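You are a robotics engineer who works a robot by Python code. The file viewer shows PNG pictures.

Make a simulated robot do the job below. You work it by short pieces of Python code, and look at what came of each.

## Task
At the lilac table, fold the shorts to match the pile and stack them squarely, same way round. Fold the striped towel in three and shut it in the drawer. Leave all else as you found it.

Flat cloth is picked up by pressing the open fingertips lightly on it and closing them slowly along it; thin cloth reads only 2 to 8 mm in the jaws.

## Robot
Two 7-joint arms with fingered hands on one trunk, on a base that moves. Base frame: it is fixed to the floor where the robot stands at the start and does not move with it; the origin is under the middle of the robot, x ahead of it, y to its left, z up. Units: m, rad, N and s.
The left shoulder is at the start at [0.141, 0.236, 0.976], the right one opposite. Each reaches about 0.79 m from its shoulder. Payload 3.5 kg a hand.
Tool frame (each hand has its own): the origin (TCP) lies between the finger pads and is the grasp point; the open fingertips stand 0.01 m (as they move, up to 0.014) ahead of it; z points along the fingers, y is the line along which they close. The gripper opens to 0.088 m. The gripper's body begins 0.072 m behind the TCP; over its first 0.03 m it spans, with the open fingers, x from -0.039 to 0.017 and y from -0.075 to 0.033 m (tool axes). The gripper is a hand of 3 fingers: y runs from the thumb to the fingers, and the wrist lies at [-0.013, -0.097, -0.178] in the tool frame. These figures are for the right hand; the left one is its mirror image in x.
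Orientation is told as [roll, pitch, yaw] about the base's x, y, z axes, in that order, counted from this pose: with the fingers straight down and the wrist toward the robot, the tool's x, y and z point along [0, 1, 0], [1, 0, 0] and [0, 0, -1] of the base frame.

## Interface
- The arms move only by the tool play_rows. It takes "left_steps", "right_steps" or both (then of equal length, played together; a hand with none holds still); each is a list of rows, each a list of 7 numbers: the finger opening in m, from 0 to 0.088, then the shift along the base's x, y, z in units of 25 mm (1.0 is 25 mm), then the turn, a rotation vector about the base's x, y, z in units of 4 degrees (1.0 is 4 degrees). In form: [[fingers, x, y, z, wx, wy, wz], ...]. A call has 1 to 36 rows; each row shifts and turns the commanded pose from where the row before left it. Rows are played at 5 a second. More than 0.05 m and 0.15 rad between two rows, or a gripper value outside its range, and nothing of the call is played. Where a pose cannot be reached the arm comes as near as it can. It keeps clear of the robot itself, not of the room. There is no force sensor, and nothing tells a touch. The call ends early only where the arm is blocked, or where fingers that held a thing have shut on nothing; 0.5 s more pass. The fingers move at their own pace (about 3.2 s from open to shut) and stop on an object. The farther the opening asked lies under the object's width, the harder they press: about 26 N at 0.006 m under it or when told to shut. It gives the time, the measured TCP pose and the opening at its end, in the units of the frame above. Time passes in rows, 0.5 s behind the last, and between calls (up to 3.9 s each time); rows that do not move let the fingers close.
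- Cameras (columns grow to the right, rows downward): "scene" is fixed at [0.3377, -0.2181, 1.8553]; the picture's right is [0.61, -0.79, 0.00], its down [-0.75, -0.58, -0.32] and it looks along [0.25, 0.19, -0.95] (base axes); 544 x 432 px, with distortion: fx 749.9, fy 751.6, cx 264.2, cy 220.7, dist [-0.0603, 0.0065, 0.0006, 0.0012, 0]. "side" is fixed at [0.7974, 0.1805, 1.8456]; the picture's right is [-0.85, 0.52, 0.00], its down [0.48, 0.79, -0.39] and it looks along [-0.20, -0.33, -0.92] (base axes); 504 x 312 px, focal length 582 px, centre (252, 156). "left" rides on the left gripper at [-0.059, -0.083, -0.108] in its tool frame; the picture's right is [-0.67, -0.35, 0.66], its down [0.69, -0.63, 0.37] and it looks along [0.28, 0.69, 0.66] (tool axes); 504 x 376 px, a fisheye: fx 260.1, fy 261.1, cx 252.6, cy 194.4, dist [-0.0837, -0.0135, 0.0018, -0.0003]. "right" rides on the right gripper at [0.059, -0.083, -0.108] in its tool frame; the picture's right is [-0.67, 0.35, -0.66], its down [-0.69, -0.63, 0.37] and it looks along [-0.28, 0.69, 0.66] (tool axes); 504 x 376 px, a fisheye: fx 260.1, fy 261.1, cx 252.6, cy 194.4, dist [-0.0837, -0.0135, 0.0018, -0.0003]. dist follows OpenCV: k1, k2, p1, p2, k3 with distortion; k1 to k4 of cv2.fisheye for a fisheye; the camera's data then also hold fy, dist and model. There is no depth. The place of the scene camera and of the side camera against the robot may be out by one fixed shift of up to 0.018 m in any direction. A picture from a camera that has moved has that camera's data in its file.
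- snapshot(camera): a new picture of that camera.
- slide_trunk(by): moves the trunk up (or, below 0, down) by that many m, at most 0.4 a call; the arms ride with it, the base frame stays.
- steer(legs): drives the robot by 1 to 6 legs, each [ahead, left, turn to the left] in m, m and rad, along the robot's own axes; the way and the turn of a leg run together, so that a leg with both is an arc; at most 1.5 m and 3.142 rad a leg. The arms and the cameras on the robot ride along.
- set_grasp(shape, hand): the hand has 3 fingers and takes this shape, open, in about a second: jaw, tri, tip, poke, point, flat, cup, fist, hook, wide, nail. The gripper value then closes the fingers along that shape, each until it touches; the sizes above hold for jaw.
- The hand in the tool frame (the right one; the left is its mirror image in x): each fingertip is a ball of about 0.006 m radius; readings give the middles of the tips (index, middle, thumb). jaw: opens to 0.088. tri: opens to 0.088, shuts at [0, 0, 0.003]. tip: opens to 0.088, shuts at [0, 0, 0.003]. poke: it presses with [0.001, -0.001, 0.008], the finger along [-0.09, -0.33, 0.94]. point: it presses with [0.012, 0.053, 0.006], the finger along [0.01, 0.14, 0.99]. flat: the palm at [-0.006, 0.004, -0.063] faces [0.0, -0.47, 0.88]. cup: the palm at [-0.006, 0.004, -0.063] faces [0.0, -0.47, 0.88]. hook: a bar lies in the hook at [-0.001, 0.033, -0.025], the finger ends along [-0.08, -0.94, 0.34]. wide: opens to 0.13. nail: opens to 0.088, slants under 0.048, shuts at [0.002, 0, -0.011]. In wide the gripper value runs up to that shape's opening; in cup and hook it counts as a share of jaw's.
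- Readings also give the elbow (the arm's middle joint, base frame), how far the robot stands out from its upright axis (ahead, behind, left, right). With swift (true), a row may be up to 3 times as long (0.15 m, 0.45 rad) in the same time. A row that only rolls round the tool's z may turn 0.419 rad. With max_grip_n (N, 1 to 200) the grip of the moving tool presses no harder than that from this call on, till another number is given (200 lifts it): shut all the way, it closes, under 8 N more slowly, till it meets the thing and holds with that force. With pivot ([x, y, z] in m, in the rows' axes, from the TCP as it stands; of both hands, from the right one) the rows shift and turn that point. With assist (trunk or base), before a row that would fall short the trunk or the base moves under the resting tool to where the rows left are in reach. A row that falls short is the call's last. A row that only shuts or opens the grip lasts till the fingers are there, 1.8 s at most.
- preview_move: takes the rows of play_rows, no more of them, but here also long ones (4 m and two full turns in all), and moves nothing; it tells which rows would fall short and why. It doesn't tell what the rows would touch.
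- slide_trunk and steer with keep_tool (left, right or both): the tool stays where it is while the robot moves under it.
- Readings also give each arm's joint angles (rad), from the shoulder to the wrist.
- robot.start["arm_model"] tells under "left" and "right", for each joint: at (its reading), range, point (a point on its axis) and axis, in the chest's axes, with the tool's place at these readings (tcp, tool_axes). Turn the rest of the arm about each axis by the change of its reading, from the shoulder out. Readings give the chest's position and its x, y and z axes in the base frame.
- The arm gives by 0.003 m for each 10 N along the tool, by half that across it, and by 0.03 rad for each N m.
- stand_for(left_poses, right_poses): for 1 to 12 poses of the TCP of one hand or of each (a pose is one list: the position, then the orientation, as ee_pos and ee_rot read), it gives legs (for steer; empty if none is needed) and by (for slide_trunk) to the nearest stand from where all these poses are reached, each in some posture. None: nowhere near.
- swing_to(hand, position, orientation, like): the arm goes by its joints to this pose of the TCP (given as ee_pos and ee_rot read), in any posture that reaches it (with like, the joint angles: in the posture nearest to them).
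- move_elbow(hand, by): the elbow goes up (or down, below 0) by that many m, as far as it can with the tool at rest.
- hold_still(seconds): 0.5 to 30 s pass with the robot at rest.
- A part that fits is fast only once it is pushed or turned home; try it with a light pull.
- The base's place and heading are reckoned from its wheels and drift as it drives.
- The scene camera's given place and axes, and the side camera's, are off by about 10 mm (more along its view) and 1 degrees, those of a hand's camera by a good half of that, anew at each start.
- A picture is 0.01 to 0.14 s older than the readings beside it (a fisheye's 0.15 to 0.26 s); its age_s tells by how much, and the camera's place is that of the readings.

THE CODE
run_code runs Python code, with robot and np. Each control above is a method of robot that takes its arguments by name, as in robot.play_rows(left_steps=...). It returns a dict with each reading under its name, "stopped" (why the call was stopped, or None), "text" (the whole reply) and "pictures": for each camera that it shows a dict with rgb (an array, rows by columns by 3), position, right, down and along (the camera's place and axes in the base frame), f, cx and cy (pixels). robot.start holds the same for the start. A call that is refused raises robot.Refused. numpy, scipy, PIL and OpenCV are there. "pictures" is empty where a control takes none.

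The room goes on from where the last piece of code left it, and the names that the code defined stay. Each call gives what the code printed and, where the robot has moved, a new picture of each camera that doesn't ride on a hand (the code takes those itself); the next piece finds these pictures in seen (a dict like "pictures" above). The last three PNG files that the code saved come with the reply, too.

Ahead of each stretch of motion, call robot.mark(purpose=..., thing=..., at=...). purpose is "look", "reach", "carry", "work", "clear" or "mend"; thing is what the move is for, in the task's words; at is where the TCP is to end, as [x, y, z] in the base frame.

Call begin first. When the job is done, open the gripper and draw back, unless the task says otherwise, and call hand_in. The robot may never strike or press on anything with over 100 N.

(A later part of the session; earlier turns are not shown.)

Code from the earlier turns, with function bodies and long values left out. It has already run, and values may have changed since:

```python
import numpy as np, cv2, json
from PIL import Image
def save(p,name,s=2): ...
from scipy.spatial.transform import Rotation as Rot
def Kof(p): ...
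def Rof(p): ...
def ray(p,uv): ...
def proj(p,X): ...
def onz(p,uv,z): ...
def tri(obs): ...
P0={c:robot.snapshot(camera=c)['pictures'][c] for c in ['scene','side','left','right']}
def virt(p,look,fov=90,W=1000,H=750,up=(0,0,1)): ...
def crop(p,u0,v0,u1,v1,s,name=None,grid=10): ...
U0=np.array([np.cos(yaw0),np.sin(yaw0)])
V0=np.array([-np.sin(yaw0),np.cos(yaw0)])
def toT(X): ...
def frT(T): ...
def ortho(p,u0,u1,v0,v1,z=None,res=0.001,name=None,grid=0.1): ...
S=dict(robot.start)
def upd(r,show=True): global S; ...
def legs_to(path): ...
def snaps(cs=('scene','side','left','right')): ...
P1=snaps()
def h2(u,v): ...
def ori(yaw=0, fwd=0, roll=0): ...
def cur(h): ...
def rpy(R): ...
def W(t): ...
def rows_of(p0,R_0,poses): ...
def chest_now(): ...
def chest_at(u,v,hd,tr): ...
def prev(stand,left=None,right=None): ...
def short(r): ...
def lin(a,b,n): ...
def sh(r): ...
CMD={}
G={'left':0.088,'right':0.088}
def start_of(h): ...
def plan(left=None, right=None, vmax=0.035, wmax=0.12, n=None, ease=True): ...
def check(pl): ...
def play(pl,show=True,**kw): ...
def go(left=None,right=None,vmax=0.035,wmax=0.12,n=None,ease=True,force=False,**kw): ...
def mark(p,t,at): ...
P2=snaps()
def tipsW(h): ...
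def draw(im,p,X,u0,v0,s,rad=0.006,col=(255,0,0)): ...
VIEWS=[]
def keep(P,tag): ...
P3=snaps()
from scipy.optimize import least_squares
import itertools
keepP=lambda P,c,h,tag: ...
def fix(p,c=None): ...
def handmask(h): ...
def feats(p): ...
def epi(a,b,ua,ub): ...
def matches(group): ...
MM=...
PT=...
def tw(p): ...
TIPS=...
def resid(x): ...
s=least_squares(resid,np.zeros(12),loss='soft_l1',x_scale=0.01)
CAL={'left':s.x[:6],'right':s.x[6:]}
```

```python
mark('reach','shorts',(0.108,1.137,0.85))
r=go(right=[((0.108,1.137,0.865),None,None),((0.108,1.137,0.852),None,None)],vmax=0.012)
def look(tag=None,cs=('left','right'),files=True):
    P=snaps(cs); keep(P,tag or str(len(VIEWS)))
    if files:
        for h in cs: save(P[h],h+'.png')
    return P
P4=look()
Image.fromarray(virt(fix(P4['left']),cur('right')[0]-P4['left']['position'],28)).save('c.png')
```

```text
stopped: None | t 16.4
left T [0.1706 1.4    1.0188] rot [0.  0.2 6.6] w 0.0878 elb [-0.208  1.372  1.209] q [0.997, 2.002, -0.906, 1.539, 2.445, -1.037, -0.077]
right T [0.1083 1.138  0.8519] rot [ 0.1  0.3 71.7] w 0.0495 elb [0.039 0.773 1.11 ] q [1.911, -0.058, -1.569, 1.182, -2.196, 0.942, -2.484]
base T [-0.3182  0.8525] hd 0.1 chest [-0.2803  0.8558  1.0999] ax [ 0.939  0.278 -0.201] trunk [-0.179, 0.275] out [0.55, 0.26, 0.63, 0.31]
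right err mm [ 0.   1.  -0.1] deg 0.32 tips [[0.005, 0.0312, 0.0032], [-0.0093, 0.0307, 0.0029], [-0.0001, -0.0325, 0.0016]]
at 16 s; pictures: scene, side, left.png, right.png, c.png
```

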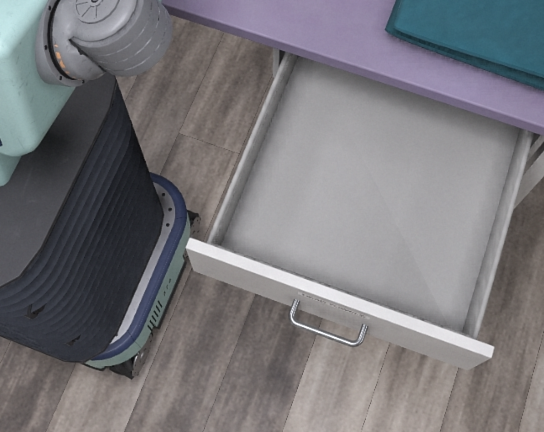

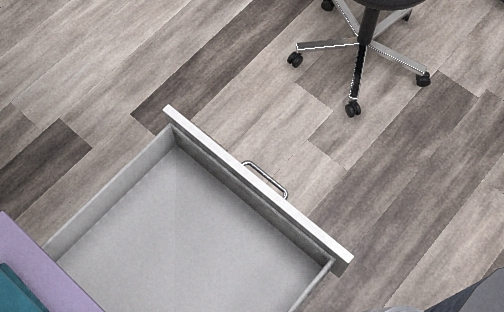

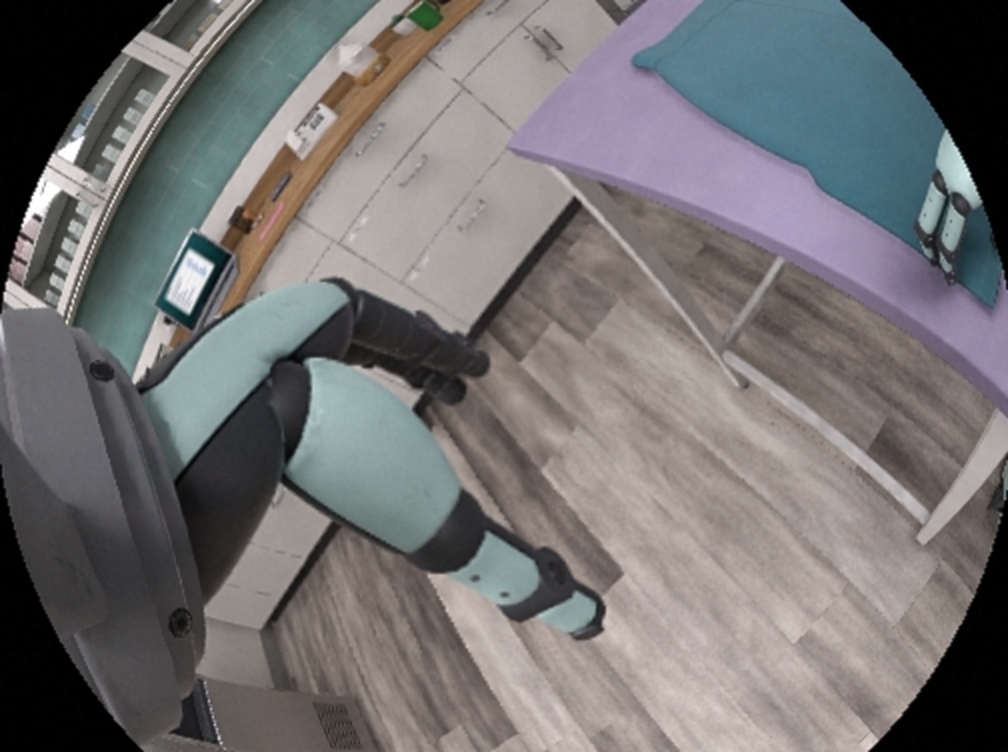

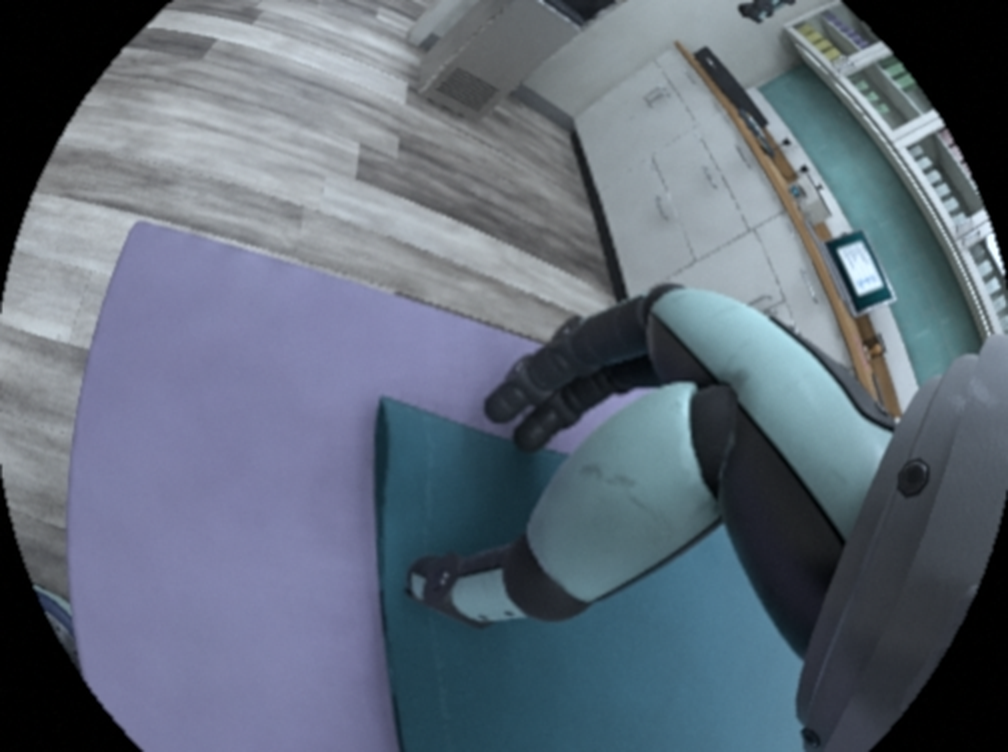

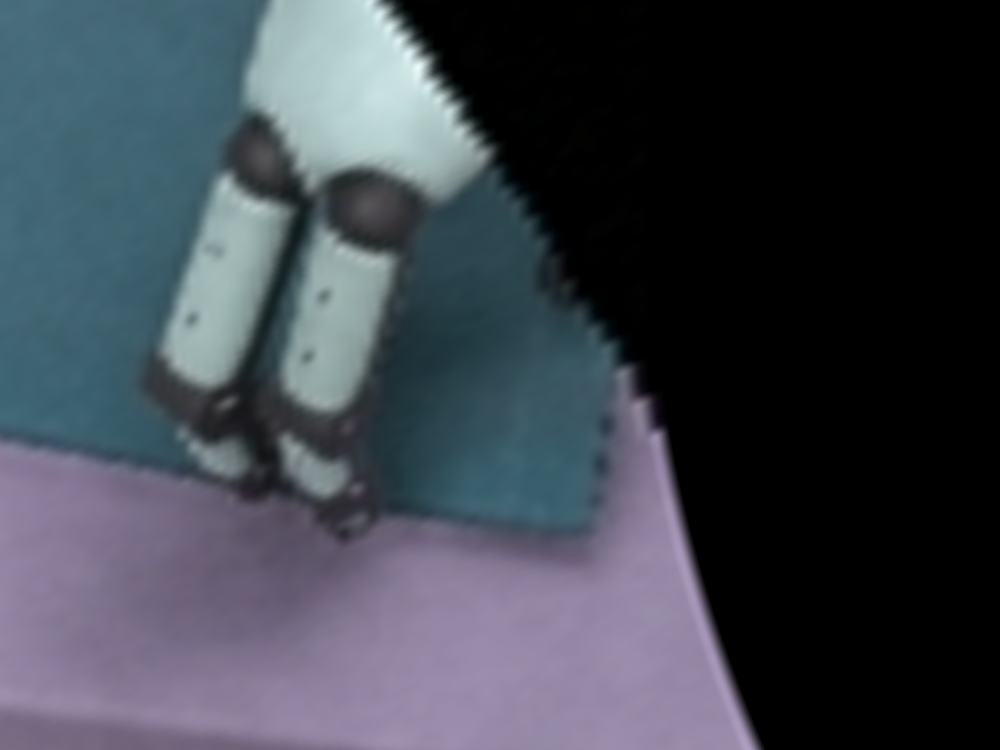

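```python
a,b=fix(P3['right']),fix(P4['right'])
print(toT(tri([(a,h2(118,296)),(b,h2(136,221))])[0]),toT(tri([(a,h2(326,444)),(b,h2(383,396))])[0]))
def lilac(p):
    im=cv2.GaussianBlur(np.asarray(p['rgb']).astype(np.float32),(0,0),0.7); R,G_,B=im[...,0],im[...,1],im[...,2]
    return ((R+B)/2-G_)/(im.mean(2)+10)
def edgepts(p,A,B,z=0.838,n=20,w=0.025):
    # subpixel lilac edge along table line A-B; returns pixels
    p=fix(p); f=lilac(p); A=np.array(A);B=np.array(B); d=(B-A)/np.linalg.norm(B-A); nn=np.array([-d[1],d[0]]); out=[]
    ss=np.linspace(-w,w,101)
    for t in np.linspace(0,1,n):
        Q=A+(B-A)*t+ss[:,None]*nn; uv=proj(p,frT(np.c_[Q,np.full(101,z)])).astype(np.float32)
        val=cv2.remap(f,uv[None,:,0],uv[None,:,1],cv2.INTER_LINEAR)[0]; g=np.abs(np.gradient(cv2.GaussianBlur(val[None],(0,0),2)[0])); out.append(uv[g[3:-3].argmax()+3])
    return np.array(out)
for z in (0.828,0.832,0.836,0.840,0.844):
    o=[]
    for P in (P3,P4):
        e=toT(onz(fix(P['right']),edgepts(P['right'],(0.01,1.205),(0.10,1.205)),z)); o.append(np.median(e[:,1]))
    e=toT(onz(fix(P1['left']),edgepts(P1['left'],(0.17,1.205),(0.23,1.205),w=0.015),z)); o.append(np.median(e[:,1]))
    e=toT(onz(fix(P2['left']),edgepts(P2['left'],(0.18,1.205),(0.3,1.205)),z)); o.append(np.median(e[:,1]))
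    e=toT(onz(fix(P1['right']),edgepts(P1['right'],(0.5,1.205),(0.65,1.205)),z)); o.append(np.median(e[:,1]))
    print(z,np.array(o))
```

```text
[[-0.0097  1.2142  0.8242]] [[0.0875 1.1681 0.8328]]
0.828 [1.2119 1.2115 1.2142 1.2202 1.2265]
0.832 [1.2095 1.2083 1.2113 1.2157 1.2213]
0.836 [1.2072 1.2051 1.2084 1.2112 1.2161]
0.84 [1.2048 1.2019 1.2055 1.2068 1.2109]
0.844 [1.2025 1.1987 1.2026 1.2023 1.2057]
at 16 s; pictures: none, as the robot has not moved
```

```python
def press(hs,zmin,step=0.004,thr=0.0012):
    while True:
        kw={}
        for h in hs:
            t=toT(CMD[h][0])[0]; t[2]-=step
            if t[2]>=zmin-1e-6: kw[h]=[(t,None,None)]
        if not kw: break
        r=go(**kw,n=1,show=False)
        done=[]
        for h in kw:
            e=cur(h)[0]-CMD[h][0]; print(h,'cmd z',round(CMD[h][0][2],4),'err',(e*1000).round(1),r[h+'_ee_rot'],r[h+'_fingertips'],r['stopped'])
            if e[2]>thr: done.append(h)
        hs=[h for h in hs if h not in done]
        if not hs or r['stopped']: break
press(['right'],0.832,step=0.005)
P5=look()
Image.fromarray(virt(fix(P5['left']),cur('right')[0]-P5['left']['position'],28)).save('left.png')
```

```text
right cmd z 0.847 err [-0.1  0.8  4.2] [0.002, 0.002, 1.251] [[0.005, 0.0312, 0.0032], [-0.0093, 0.0307, 0.0029], [-0.0001, -0.0325, 0.0016]] None
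at 17 s; pictures: scene, side, right.png, left.png
```

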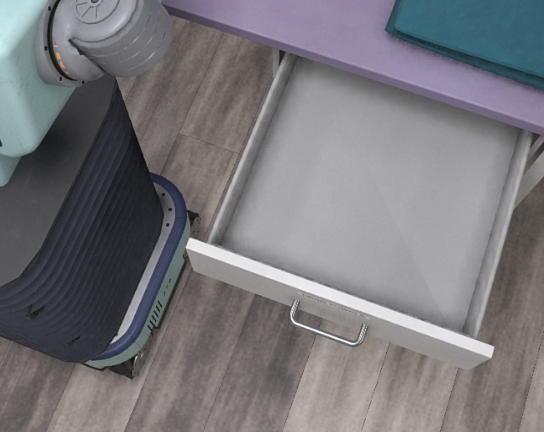

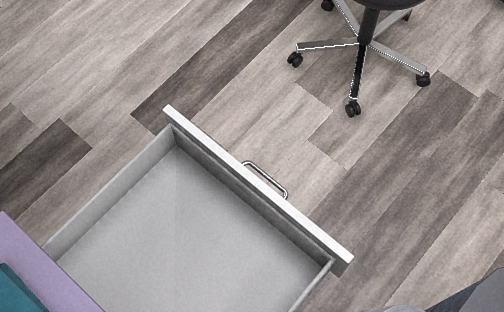

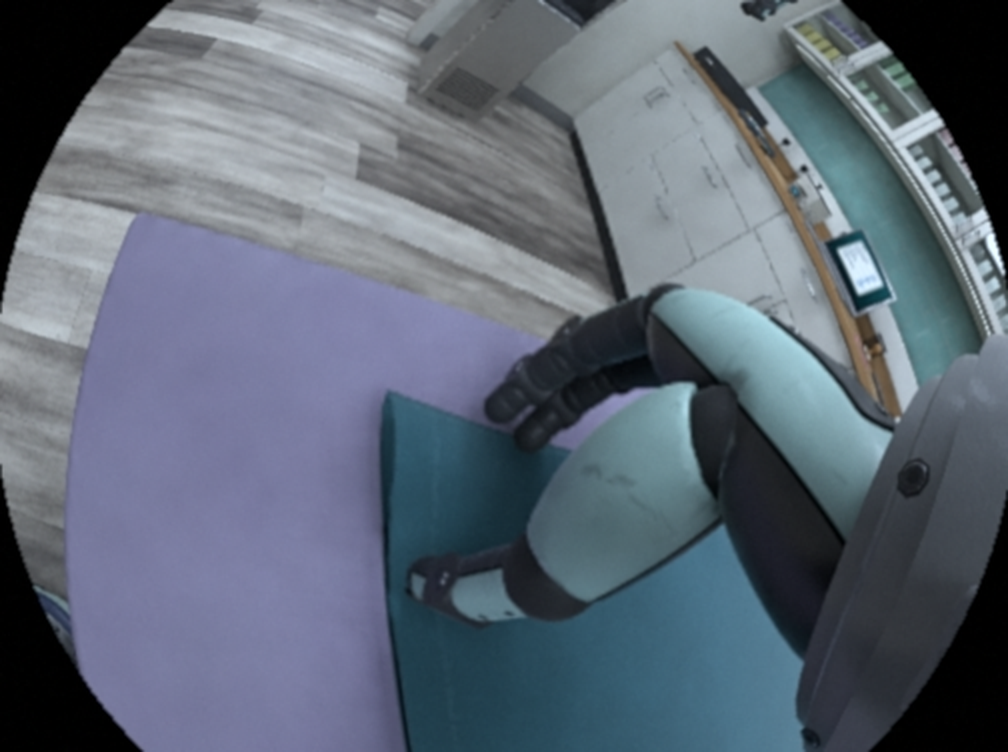

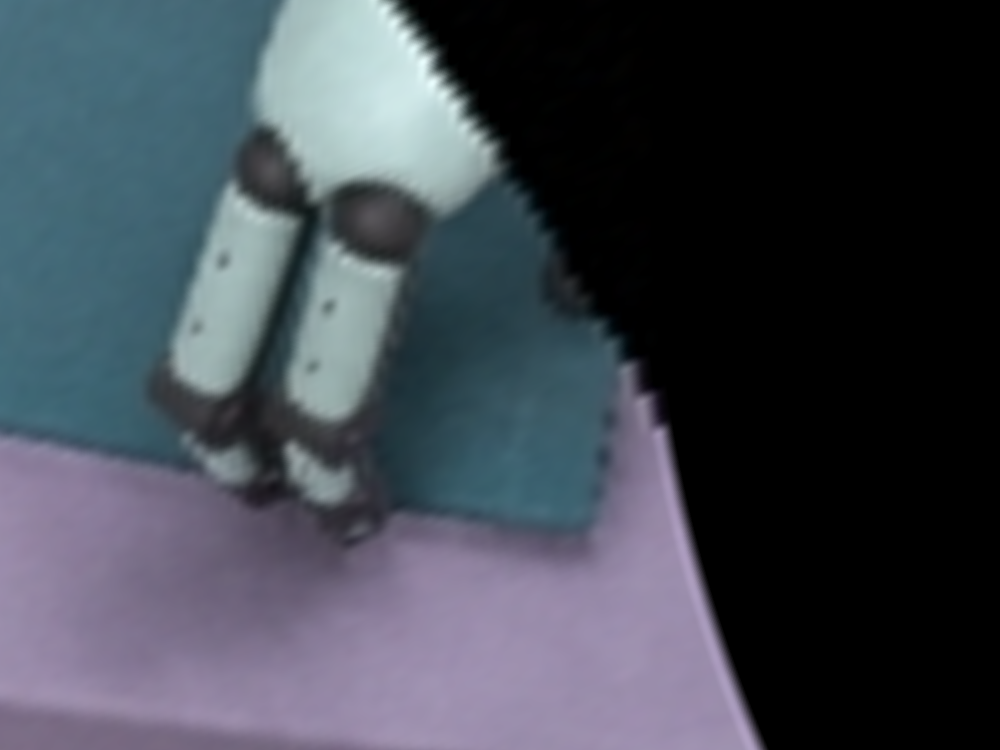

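```python
r=robot.snapshot(camera='right'); print(r['text']); print(P4['right']['position'],P5['right']['position'],r['pictures']['right']['position'])
r=robot.preview_move(right_steps=[[0.05,0,0,0,0,0,0]]); print(r['text'])
```

```text
taken
[0.7149 0.735  0.9604] [0.7145 0.7348 0.9594] [0.7145 0.7348 0.9594]
every row is in reach
right fingertips at the last pose, as now bent (base frame): [[0.801, 0.826, 0.843], [0.814, 0.822, 0.843], [0.786, 0.765, 0.845]]
at 17 s; pictures: scene, side
```

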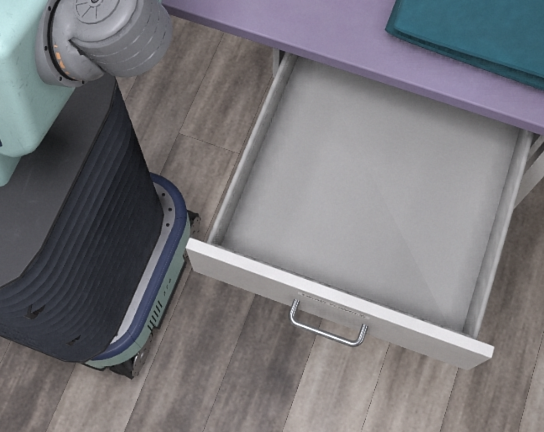

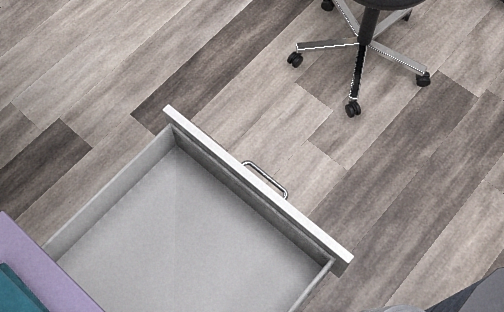

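```python
def grip(hs,to,n,dz=0.0,hold=1,**kw):
    pl={}
    for h in hs:
        p,R=start_of(h); g=np.r_[np.linspace(G[h],to,n+1)[1:],[to]*hold]
        poses=[(p+np.array([0,0,dz*min(1,(i+1)/2)]),R,g[i]) for i in range(n+hold)]; pl[h]=(rows_of(p,R,poses),poses)
    return play(pl,**kw)
mark('work','shorts',(0.108,1.137,0.85))
r=grip(['right'],0.0,10,dz=0.002)
P6=look()
Image.fromarray(virt(fix(P6['left']),cur('right')[0]-P6['left']['position'],28)).save('left.png')
```

```text
stopped: None | t 20.8
left T [0.1699 1.4005 1.0192] rot [0.  0.2 6.6] w 0.0878 elb [-0.208  1.372  1.209] q [0.997, 2.0, -0.908, 1.536, 2.445, -1.038, -0.079]
right T [0.1082 1.1385 0.8509] rot [ 0.1  0.1 71.7] w 0.0076 elb [0.039 0.774 1.109] q [1.909, -0.061, -1.571, 1.175, -2.196, 0.937, -2.485]
base T [-0.3182  0.8525] hd 0.1 chest [-0.2811  0.8556  1.0999] ax [ 0.939  0.278 -0.201] trunk [-0.179, 0.275] out [0.55, 0.26, 0.63, 0.31]
right err mm [-0.3  1.5  1.9] deg 0.18 tips [[0.004, 0.0088, 0.0022], [-0.0098, 0.0105, 0.0022], [-0.0002, -0.0015, -0.0014]]
at 21 s; pictures: scene, side, right.png, left.png
```

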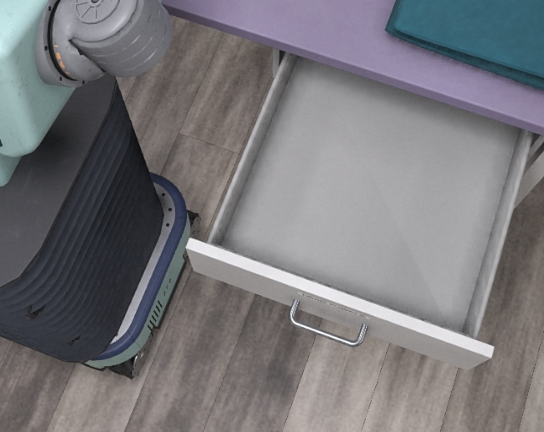

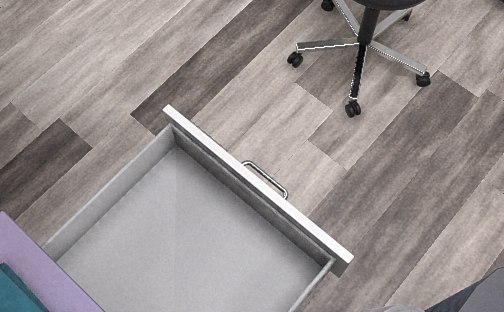

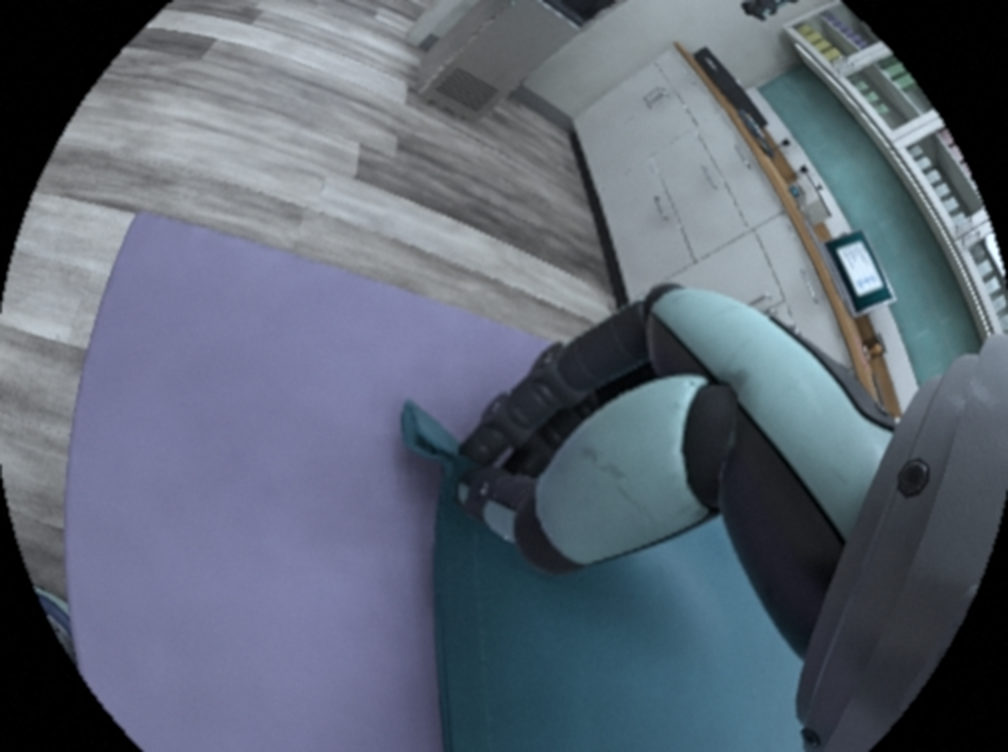

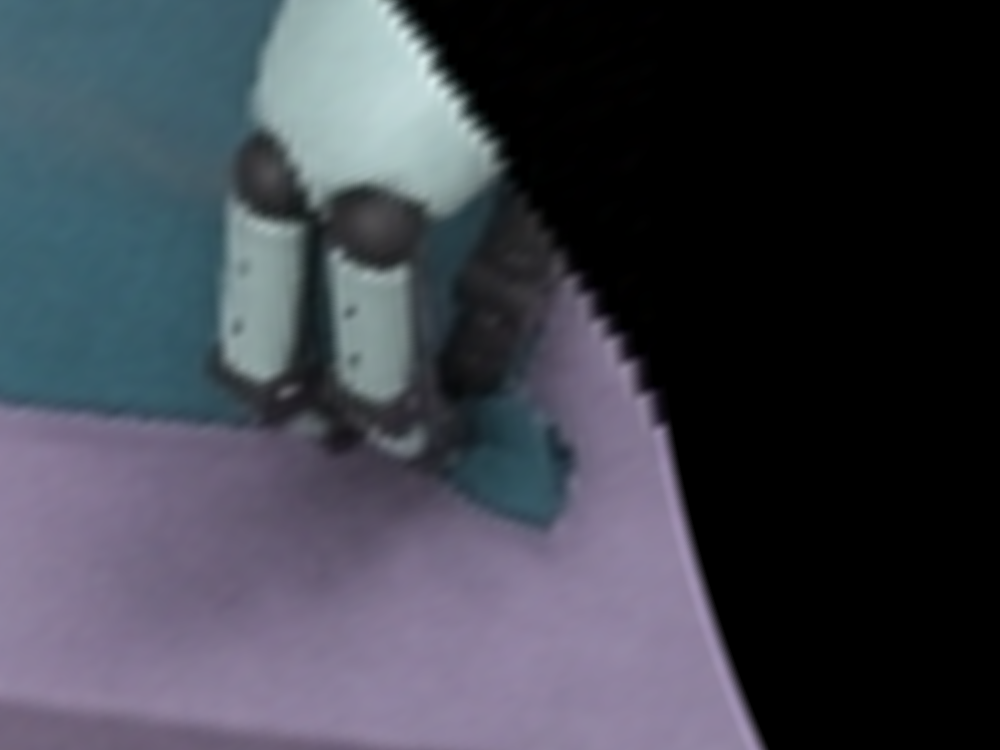

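```python
for st in [(-0.27,0.86,-20,0.1),(-0.27,0.86,-24,0.1)]:
  for v in (0.92,0.88):
    print(st,v,sh(prev(st,left=[((0.4,1.15,1.0),ori(0)),((0.535,1.03,0.85),ori(-20)),((0.535,1.0,0.93),ori(-20))],right=[((0.18,v,1.04),ori(45))]*3)))
mark('work','shorts',(0.18,0.91,1.04))
r=go(right=[((0.110,1.13,0.885),None,None),((0.125,1.085,0.955),ori(52),None),((0.15,1.01,1.02),ori(48),None),((0.18,0.91,1.045),ori(42),None)],
     left=[((0.18,1.40,1.02),None,None),((0.21,1.38,1.02),None,None),((0.26,1.34,1.02),None,None),((0.30,1.28,1.02),ori(-5),0.07)],vmax=0.025)
P7=look()
```

```text
(-0.27, 0.86, -20, 0.1) 0.92 OK
(-0.27, 0.86, -20, 0.1) 0.88 OK
(-0.27, 0.86, -24, 0.1) 0.92 OK
(-0.27, 0.86, -24, 0.1) 0.88 OK
stopped: None | t 24.7
left T [0.3003 1.2806 1.0191] rot [ 0.   0.3 11.6] w 0.0719 elb [-0.076  1.35   1.144] q [1.339, 1.482, -0.88, 1.421, 1.902, -1.335, 0.588]
right T [0.1808 0.9106 1.045 ] rot [ 0.   0.4 58.4] w 0.0066 elb [0.047 0.556 1.24 ] q [2.1, 0.777, -1.44, 1.789, -1.967, 1.194, -2.615]
base T [-0.3182  0.8525] hd 0.1 chest [-0.2796  0.8546  1.1005] ax [ 0.939  0.278 -0.202] trunk [-0.179, 0.275] out [0.68, 0.26, 0.56, 0.35]
left err mm [ 0.1  0.6 -0.9] deg 0.29 tips [[-0.0046, 0.0381, 0.0053], [0.0095, 0.0396, 0.004], [0.0002, -0.0342, 0.0037]]
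right err mm [ 0.6  0.8 -0. ] deg 0.46 tips [[0.004, 0.0088, 0.0022], [-0.0098, 0.009, 0.003], [-0.0002, -0.0015, -0.0014]]
at 25 s; pictures: scene, side, left.png, right.png
```

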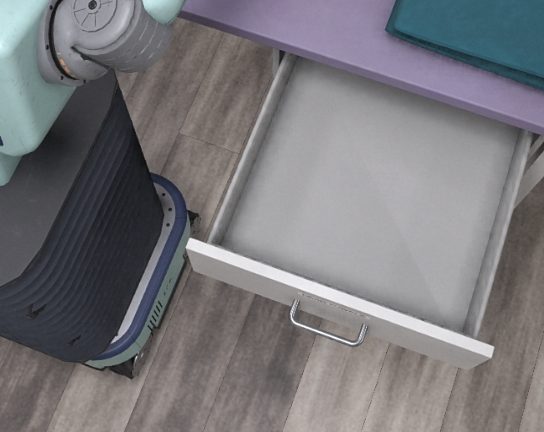

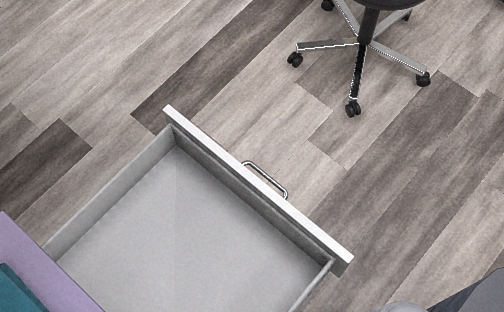

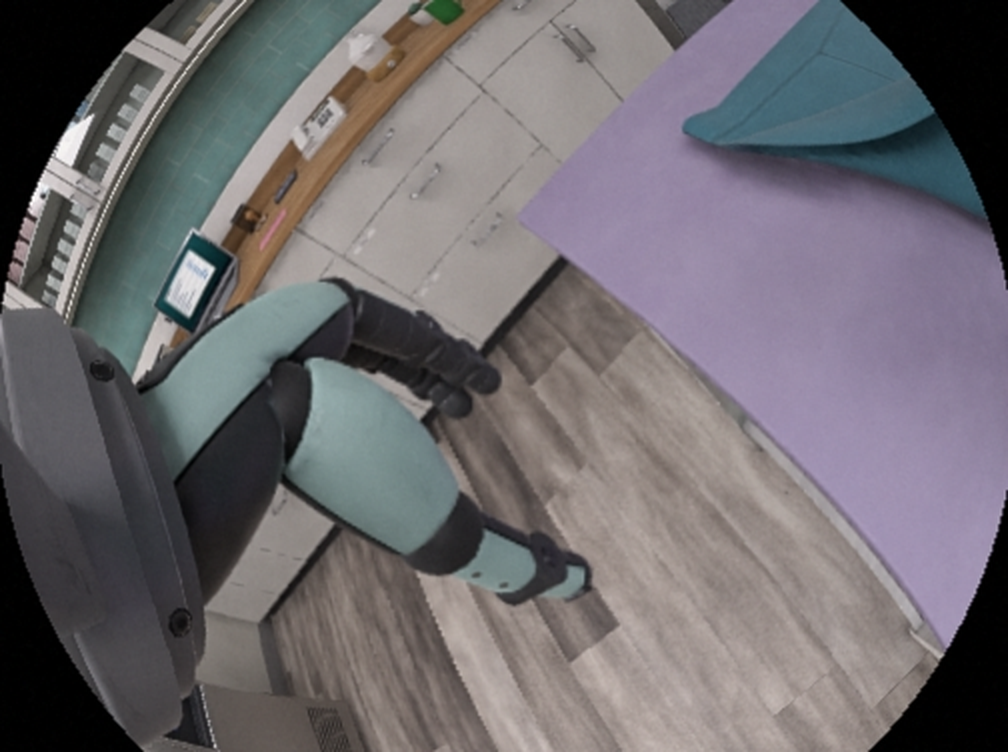

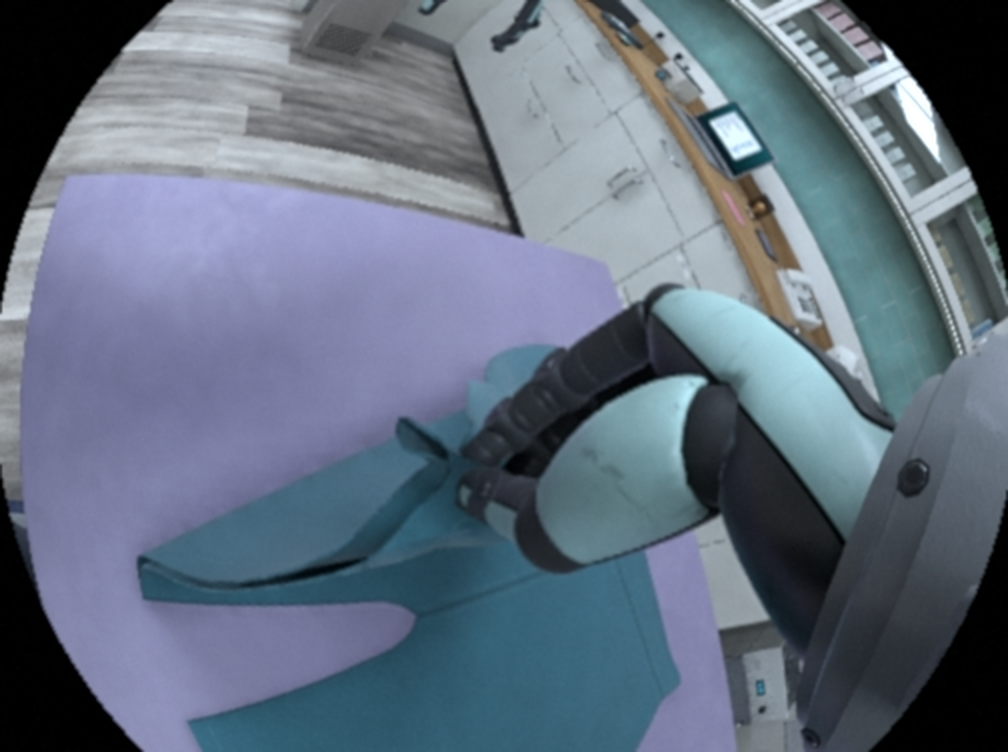

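```python
def onv(p,uv,v):
    d=ray(p,uv)[0]; o=toT(p['position'])[0]; dT=np.array([d[:2]@U0,d[:2]@V0,d[2]]); return o+dT*(v-o[1])/dT[1]
for w in (0.10,0.13,0.16):
    print(w,onv(P1['scene'],(97,52),0.8525-w)-[-0.318,0,0],onv(seen['scene'],(118,76),0.8525-w)-[-0.318,0,0],onv(seen['scene'],(157,208),0.8525-w)-[-0.318,0,0])
im=crop(seen['scene'],0,0,260,400,2,grid=0); im=np.clip((im/255.)**0.5*255,0,255).astype(np.uint8); Image.fromarray(im).save('a.png')
```

```text
0.1 [0.1673 0.7525 0.863 ] [0.193  0.7525 0.7472] [0.1618 0.7525 0.1678]
0.13 [0.1363 0.7225 0.9284] [0.1603 0.7225 0.8203] [0.1312 0.7225 0.279 ]
0.16 [0.1054 0.6925 0.9938] [0.1277 0.6925 0.8933] [0.1006 0.6925 0.3903]
at 25 s; pictures: a.png
```

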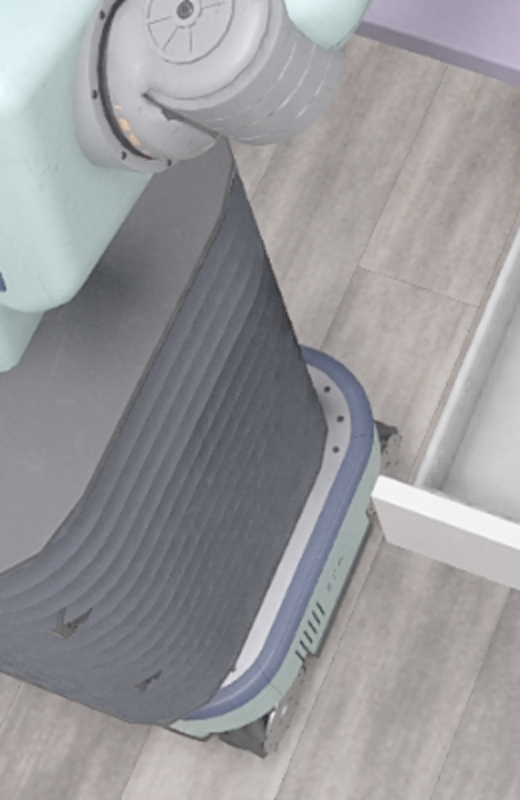

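```python
L=legs_to([(-0.272,0.86,-22)]); print(L)
mark('reach','shorts',(0.46,1.03,1.02))
r=upd(robot.steer(legs=L,keep_tool='right')); CMD.clear()
P8=look()
ortho(fix(P8['left']),0.2,0.75,0.55,1.25,z=0.843,res=0.0007,name='c.png',grid=0.05);
```

```text
[[0.04421213968584211, 0.01621255231813249, -0.38524777960769374]]
stopped: None | t 28.5
left T [0.4618 1.0251 1.0192] rot [  0.    0.2 -10.5] w 0.0729 elb [0.14  1.231 1.144] q [1.34, 1.48, -0.88, 1.422, 1.901, -1.337, 0.592]
right T [0.1809 0.9099 1.0451] rot [-0.2  0.3 58.5] w 0.0066 elb [0.006 0.569 1.236] q [2.185, 0.351, -1.354, 1.567, -1.871, 1.133, -2.761]
base T [-0.2694  0.8614] hd -22.2 chest [-0.2355  0.8492  1.1005] ax [ 0.975 -0.095 -0.201] trunk [-0.18, 0.274] out [0.68, 0.25, 0.56, 0.3]
at 29 s; pictures: scene, side, left.png, right.png, c.png
```

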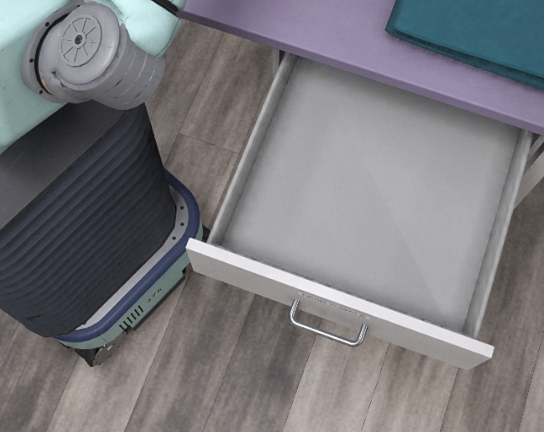

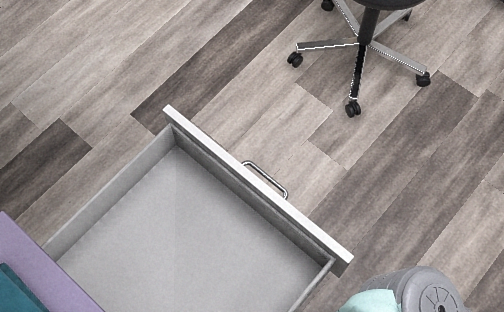

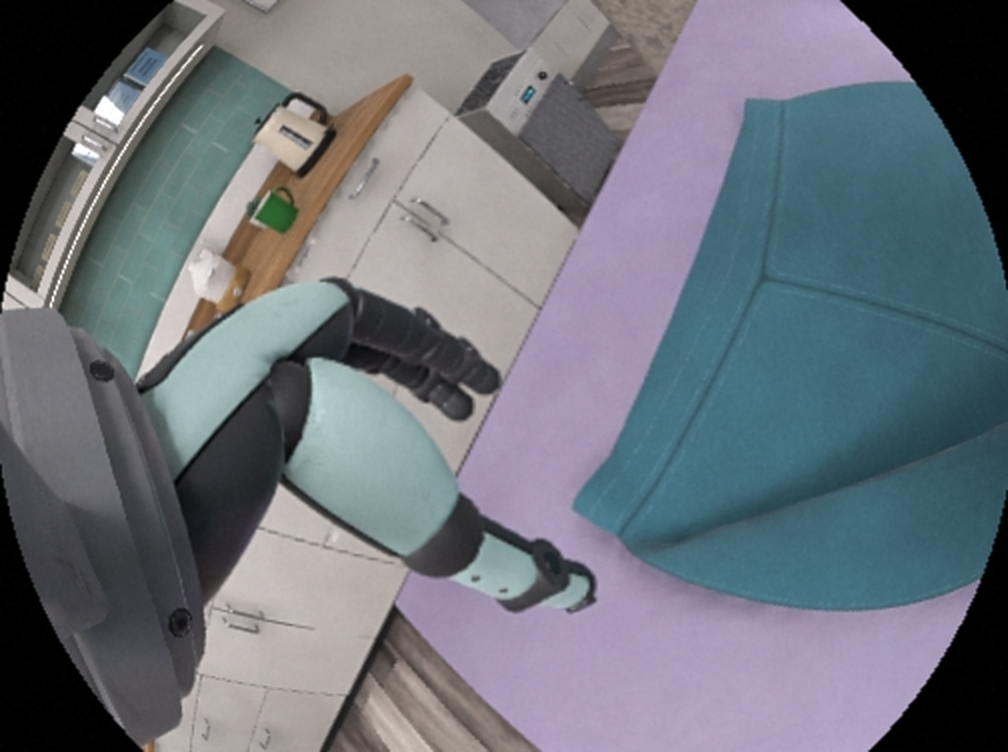

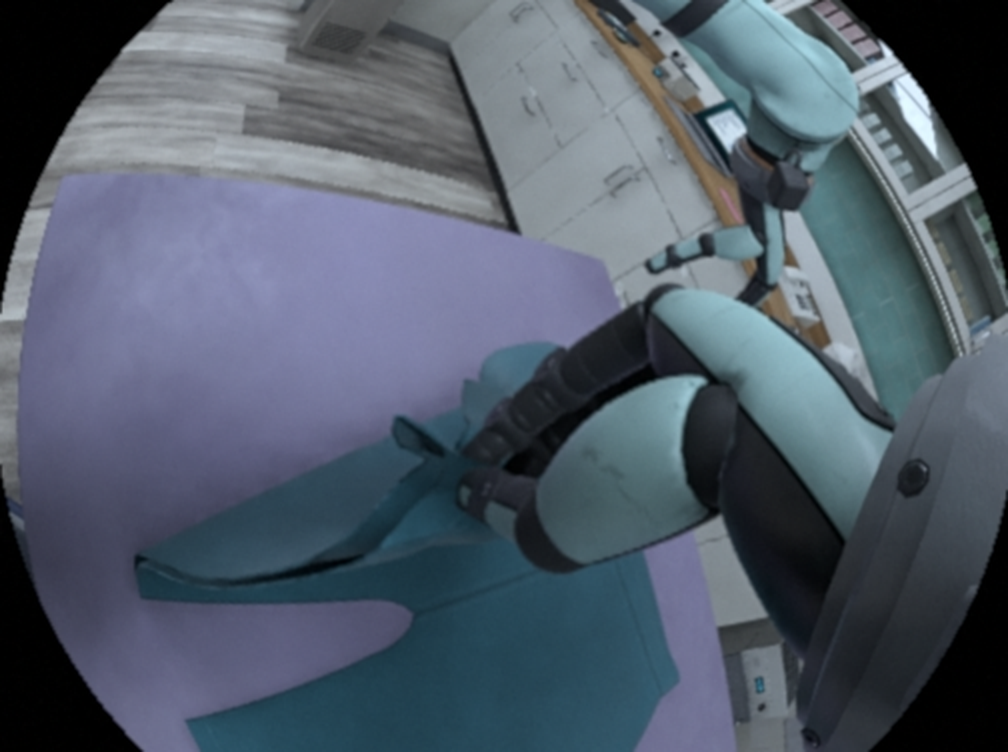

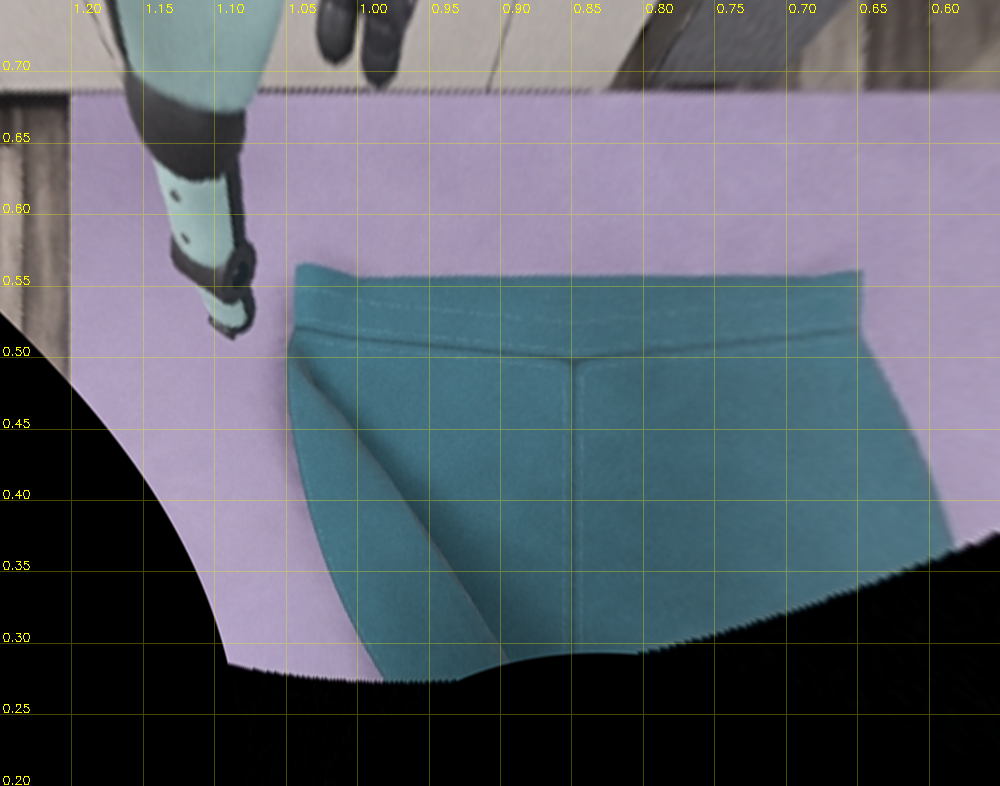

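```python
mark('reach','shorts',(0.533,1.016,0.85))
G['left']=0.07
r=go(left=[((0.525,1.02,0.92),ori(-43),0.052),((0.533,1.016,0.87),ori(-45),0.05),((0.533,1.016,0.849),None,None),(None,None,None)],vmax=0.025)
P9=look()
```

```text
stopped: None | t 30.8
left T [0.5336 1.0157 0.8508] rot [  0.    0.2 -28.6] w 0.0498 elb [0.188 1.137 1.048] q [1.213, 1.007, -0.752, 0.675, 1.972, -1.18, -0.332]
right T [0.1802 0.9092 1.0453] rot [-0.2  0.2 58.5] w 0.0066 elb [0.006 0.569 1.236] q [2.183, 0.349, -1.354, 1.567, -1.873, 1.133, -2.761]
base T [-0.2694  0.8614] hd -22.2 chest [-0.2364  0.8483  1.1007] ax [ 0.975 -0.095 -0.2  ] trunk [-0.18, 0.274] out [0.74, 0.25, 0.55, 0.3]
left err mm [ 0.7 -0.1  1.8] deg 0.26 tips [[-0.0055, 0.0304, 0.0033], [0.0093, 0.0309, 0.0027], [0.0005, -0.0319, 0.0032]]
at 31 s; pictures: scene, side, left.png, right.png
```

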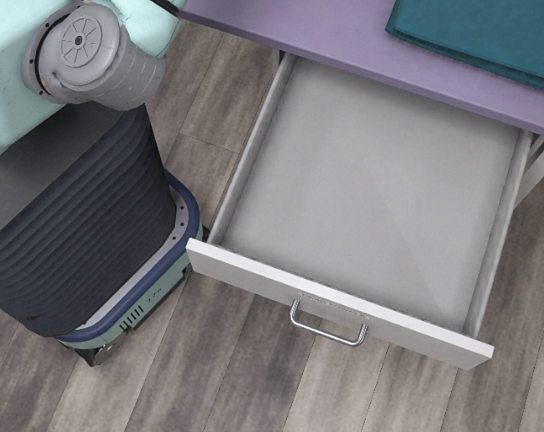

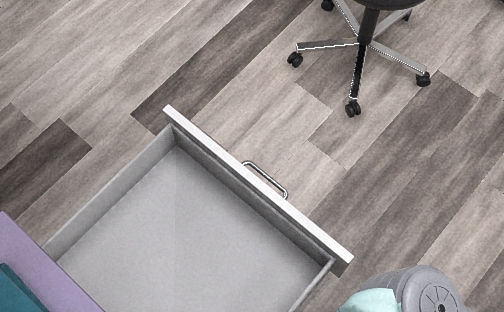

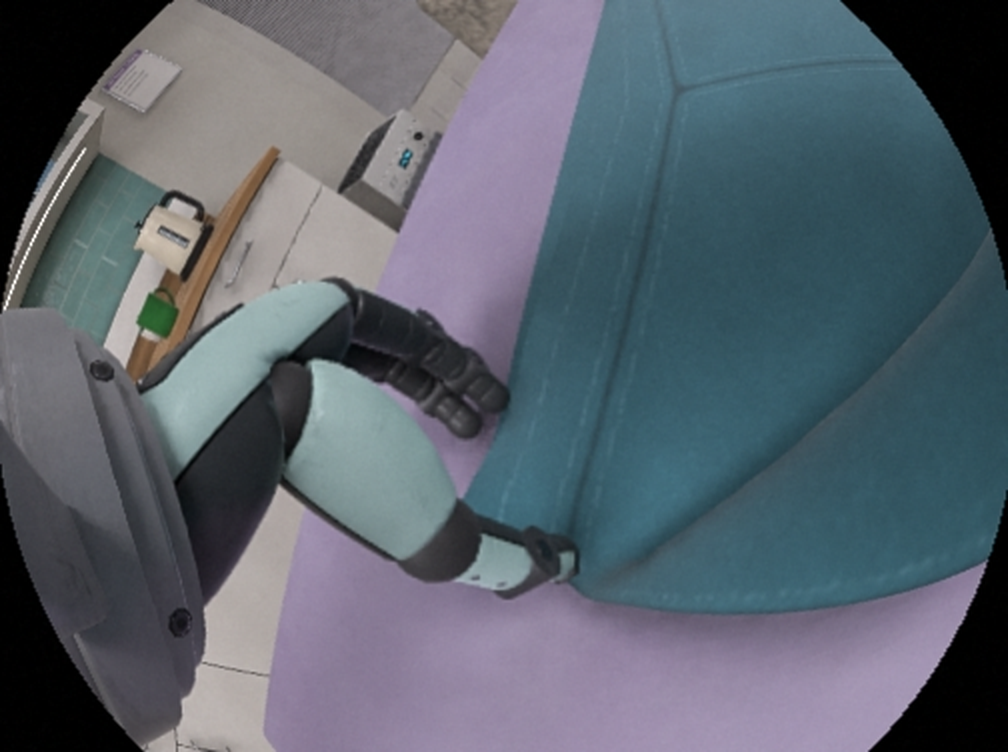

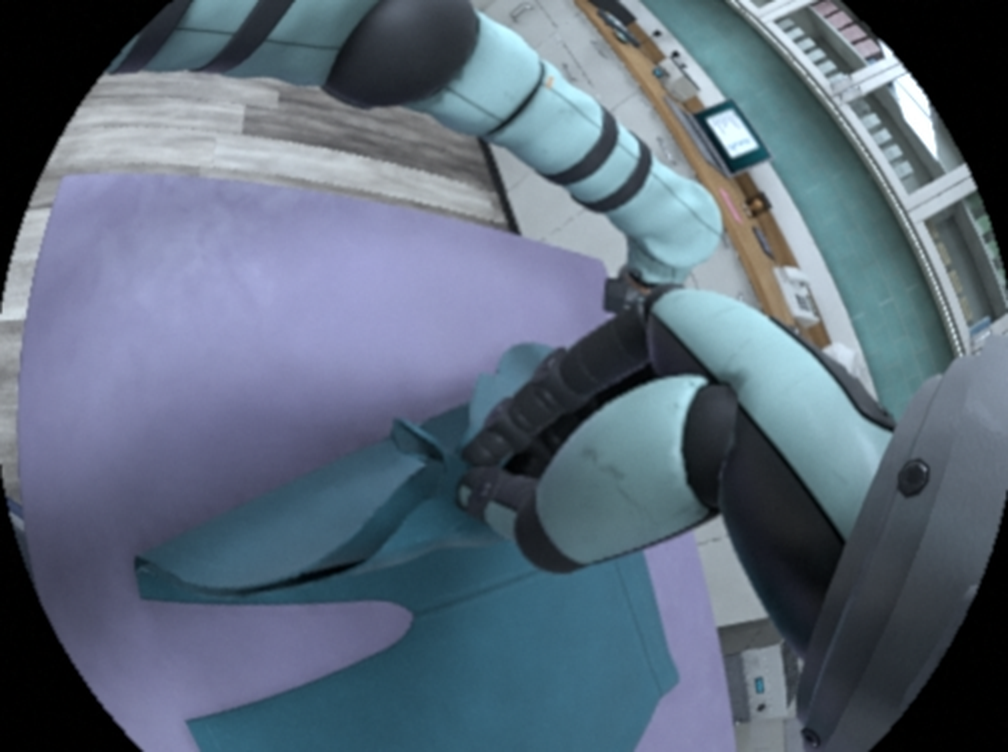

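```python
TZ=0.8415
mark('work','shorts',(0.533,1.016,0.85))
r=grip(['left'],0.0,10)
P10=look(cs=('left',))
def foldpath(vL=0.69,vR=0.562):
    Lw=[((0.533,1.005,0.885),ori(-44),None),((0.533,0.95,0.955),ori(-40,5),None),((0.533,0.85,0.985),ori(-35,12),None),((0.533,0.76,0.96),ori(-30,20),None),((0.533,vL+0.01,0.905),ori(-25,25),None),((0.533,vL,0.875),ori(-25,25),None)]
    Rw=[((0.172,0.895,1.055),ori(42),None),((0.15,0.86,1.075),ori(42,3),None),((0.125,0.78,1.07),ori(42,12),None),((0.11,0.67,1.02),ori(45,22),None),((0.106,vR+0.02,0.925),ori(50,32),None),((0.106,vR,0.875),ori(50,35),None)]
    return Lw,Rw
Lw,Rw=foldpath(); pl=plan(Lw,Rw,vmax=0.025); print(len(pl['left'][0]),check(pl))
```

```text
stopped: None | t 34.8
left T [0.5337 1.0156 0.8506] rot [ -0.1   0.  -28.7] w 0.0063 elb [0.187 1.138 1.048] q [1.21, 1.011, -0.752, 0.684, 1.972, -1.176, -0.33]
right T [0.181  0.9095 1.0449] rot [-0.1  0.2 58.5] w 0.0023 elb [0.006 0.57  1.236] q [2.183, 0.349, -1.354, 1.566, -1.871, 1.133, -2.763]
base T [-0.2694  0.8614] hd -22.2 chest [-0.2357  0.8485  1.1005] ax [ 0.975 -0.095 -0.201] trunk [-0.18, 0.274] out [0.73, 0.25, 0.55, 0.3]
left err mm [ 0.8 -0.2  1.6] deg 0.33 tips [[-0.0069, 0.0112, 0.0027], [0.009, 0.0047, 0.001], [-0.0029, -0.0011, -0.0002]]
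24 {}
at 35 s; pictures: scene, side, left.png
```

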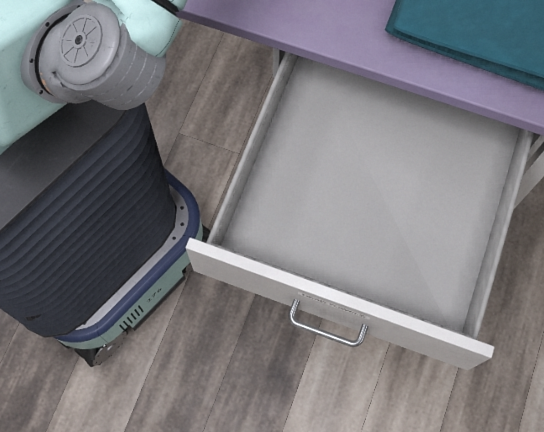

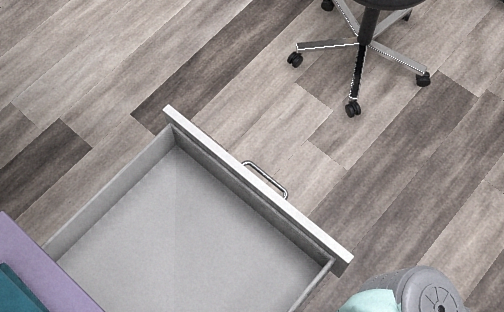

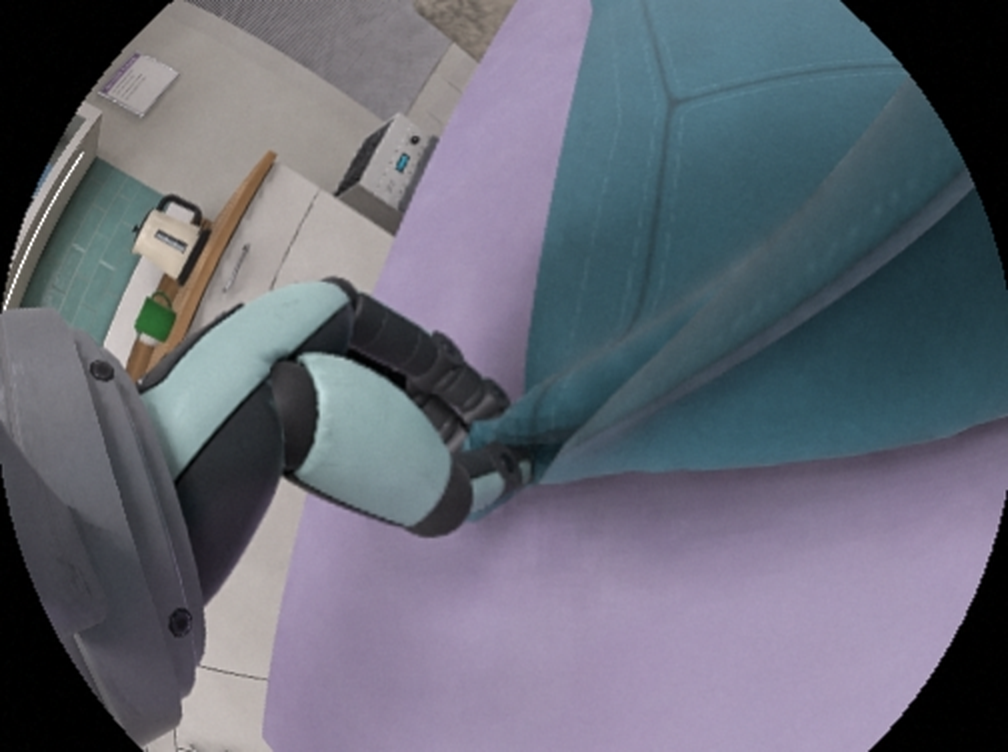

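```python
P10r=look(cs=('right',)); print(S['right_fingertips'])
crop(P10r['right'],170,170,310,300,6,'c.png');
```

```text
[[0.0054, 0.0088, 0.0044], [-0.0095, 0.0086, 0.0028], [0.0021, -0.0025, -0.0004]]
at 36 s; pictures: right.png, c.png
```

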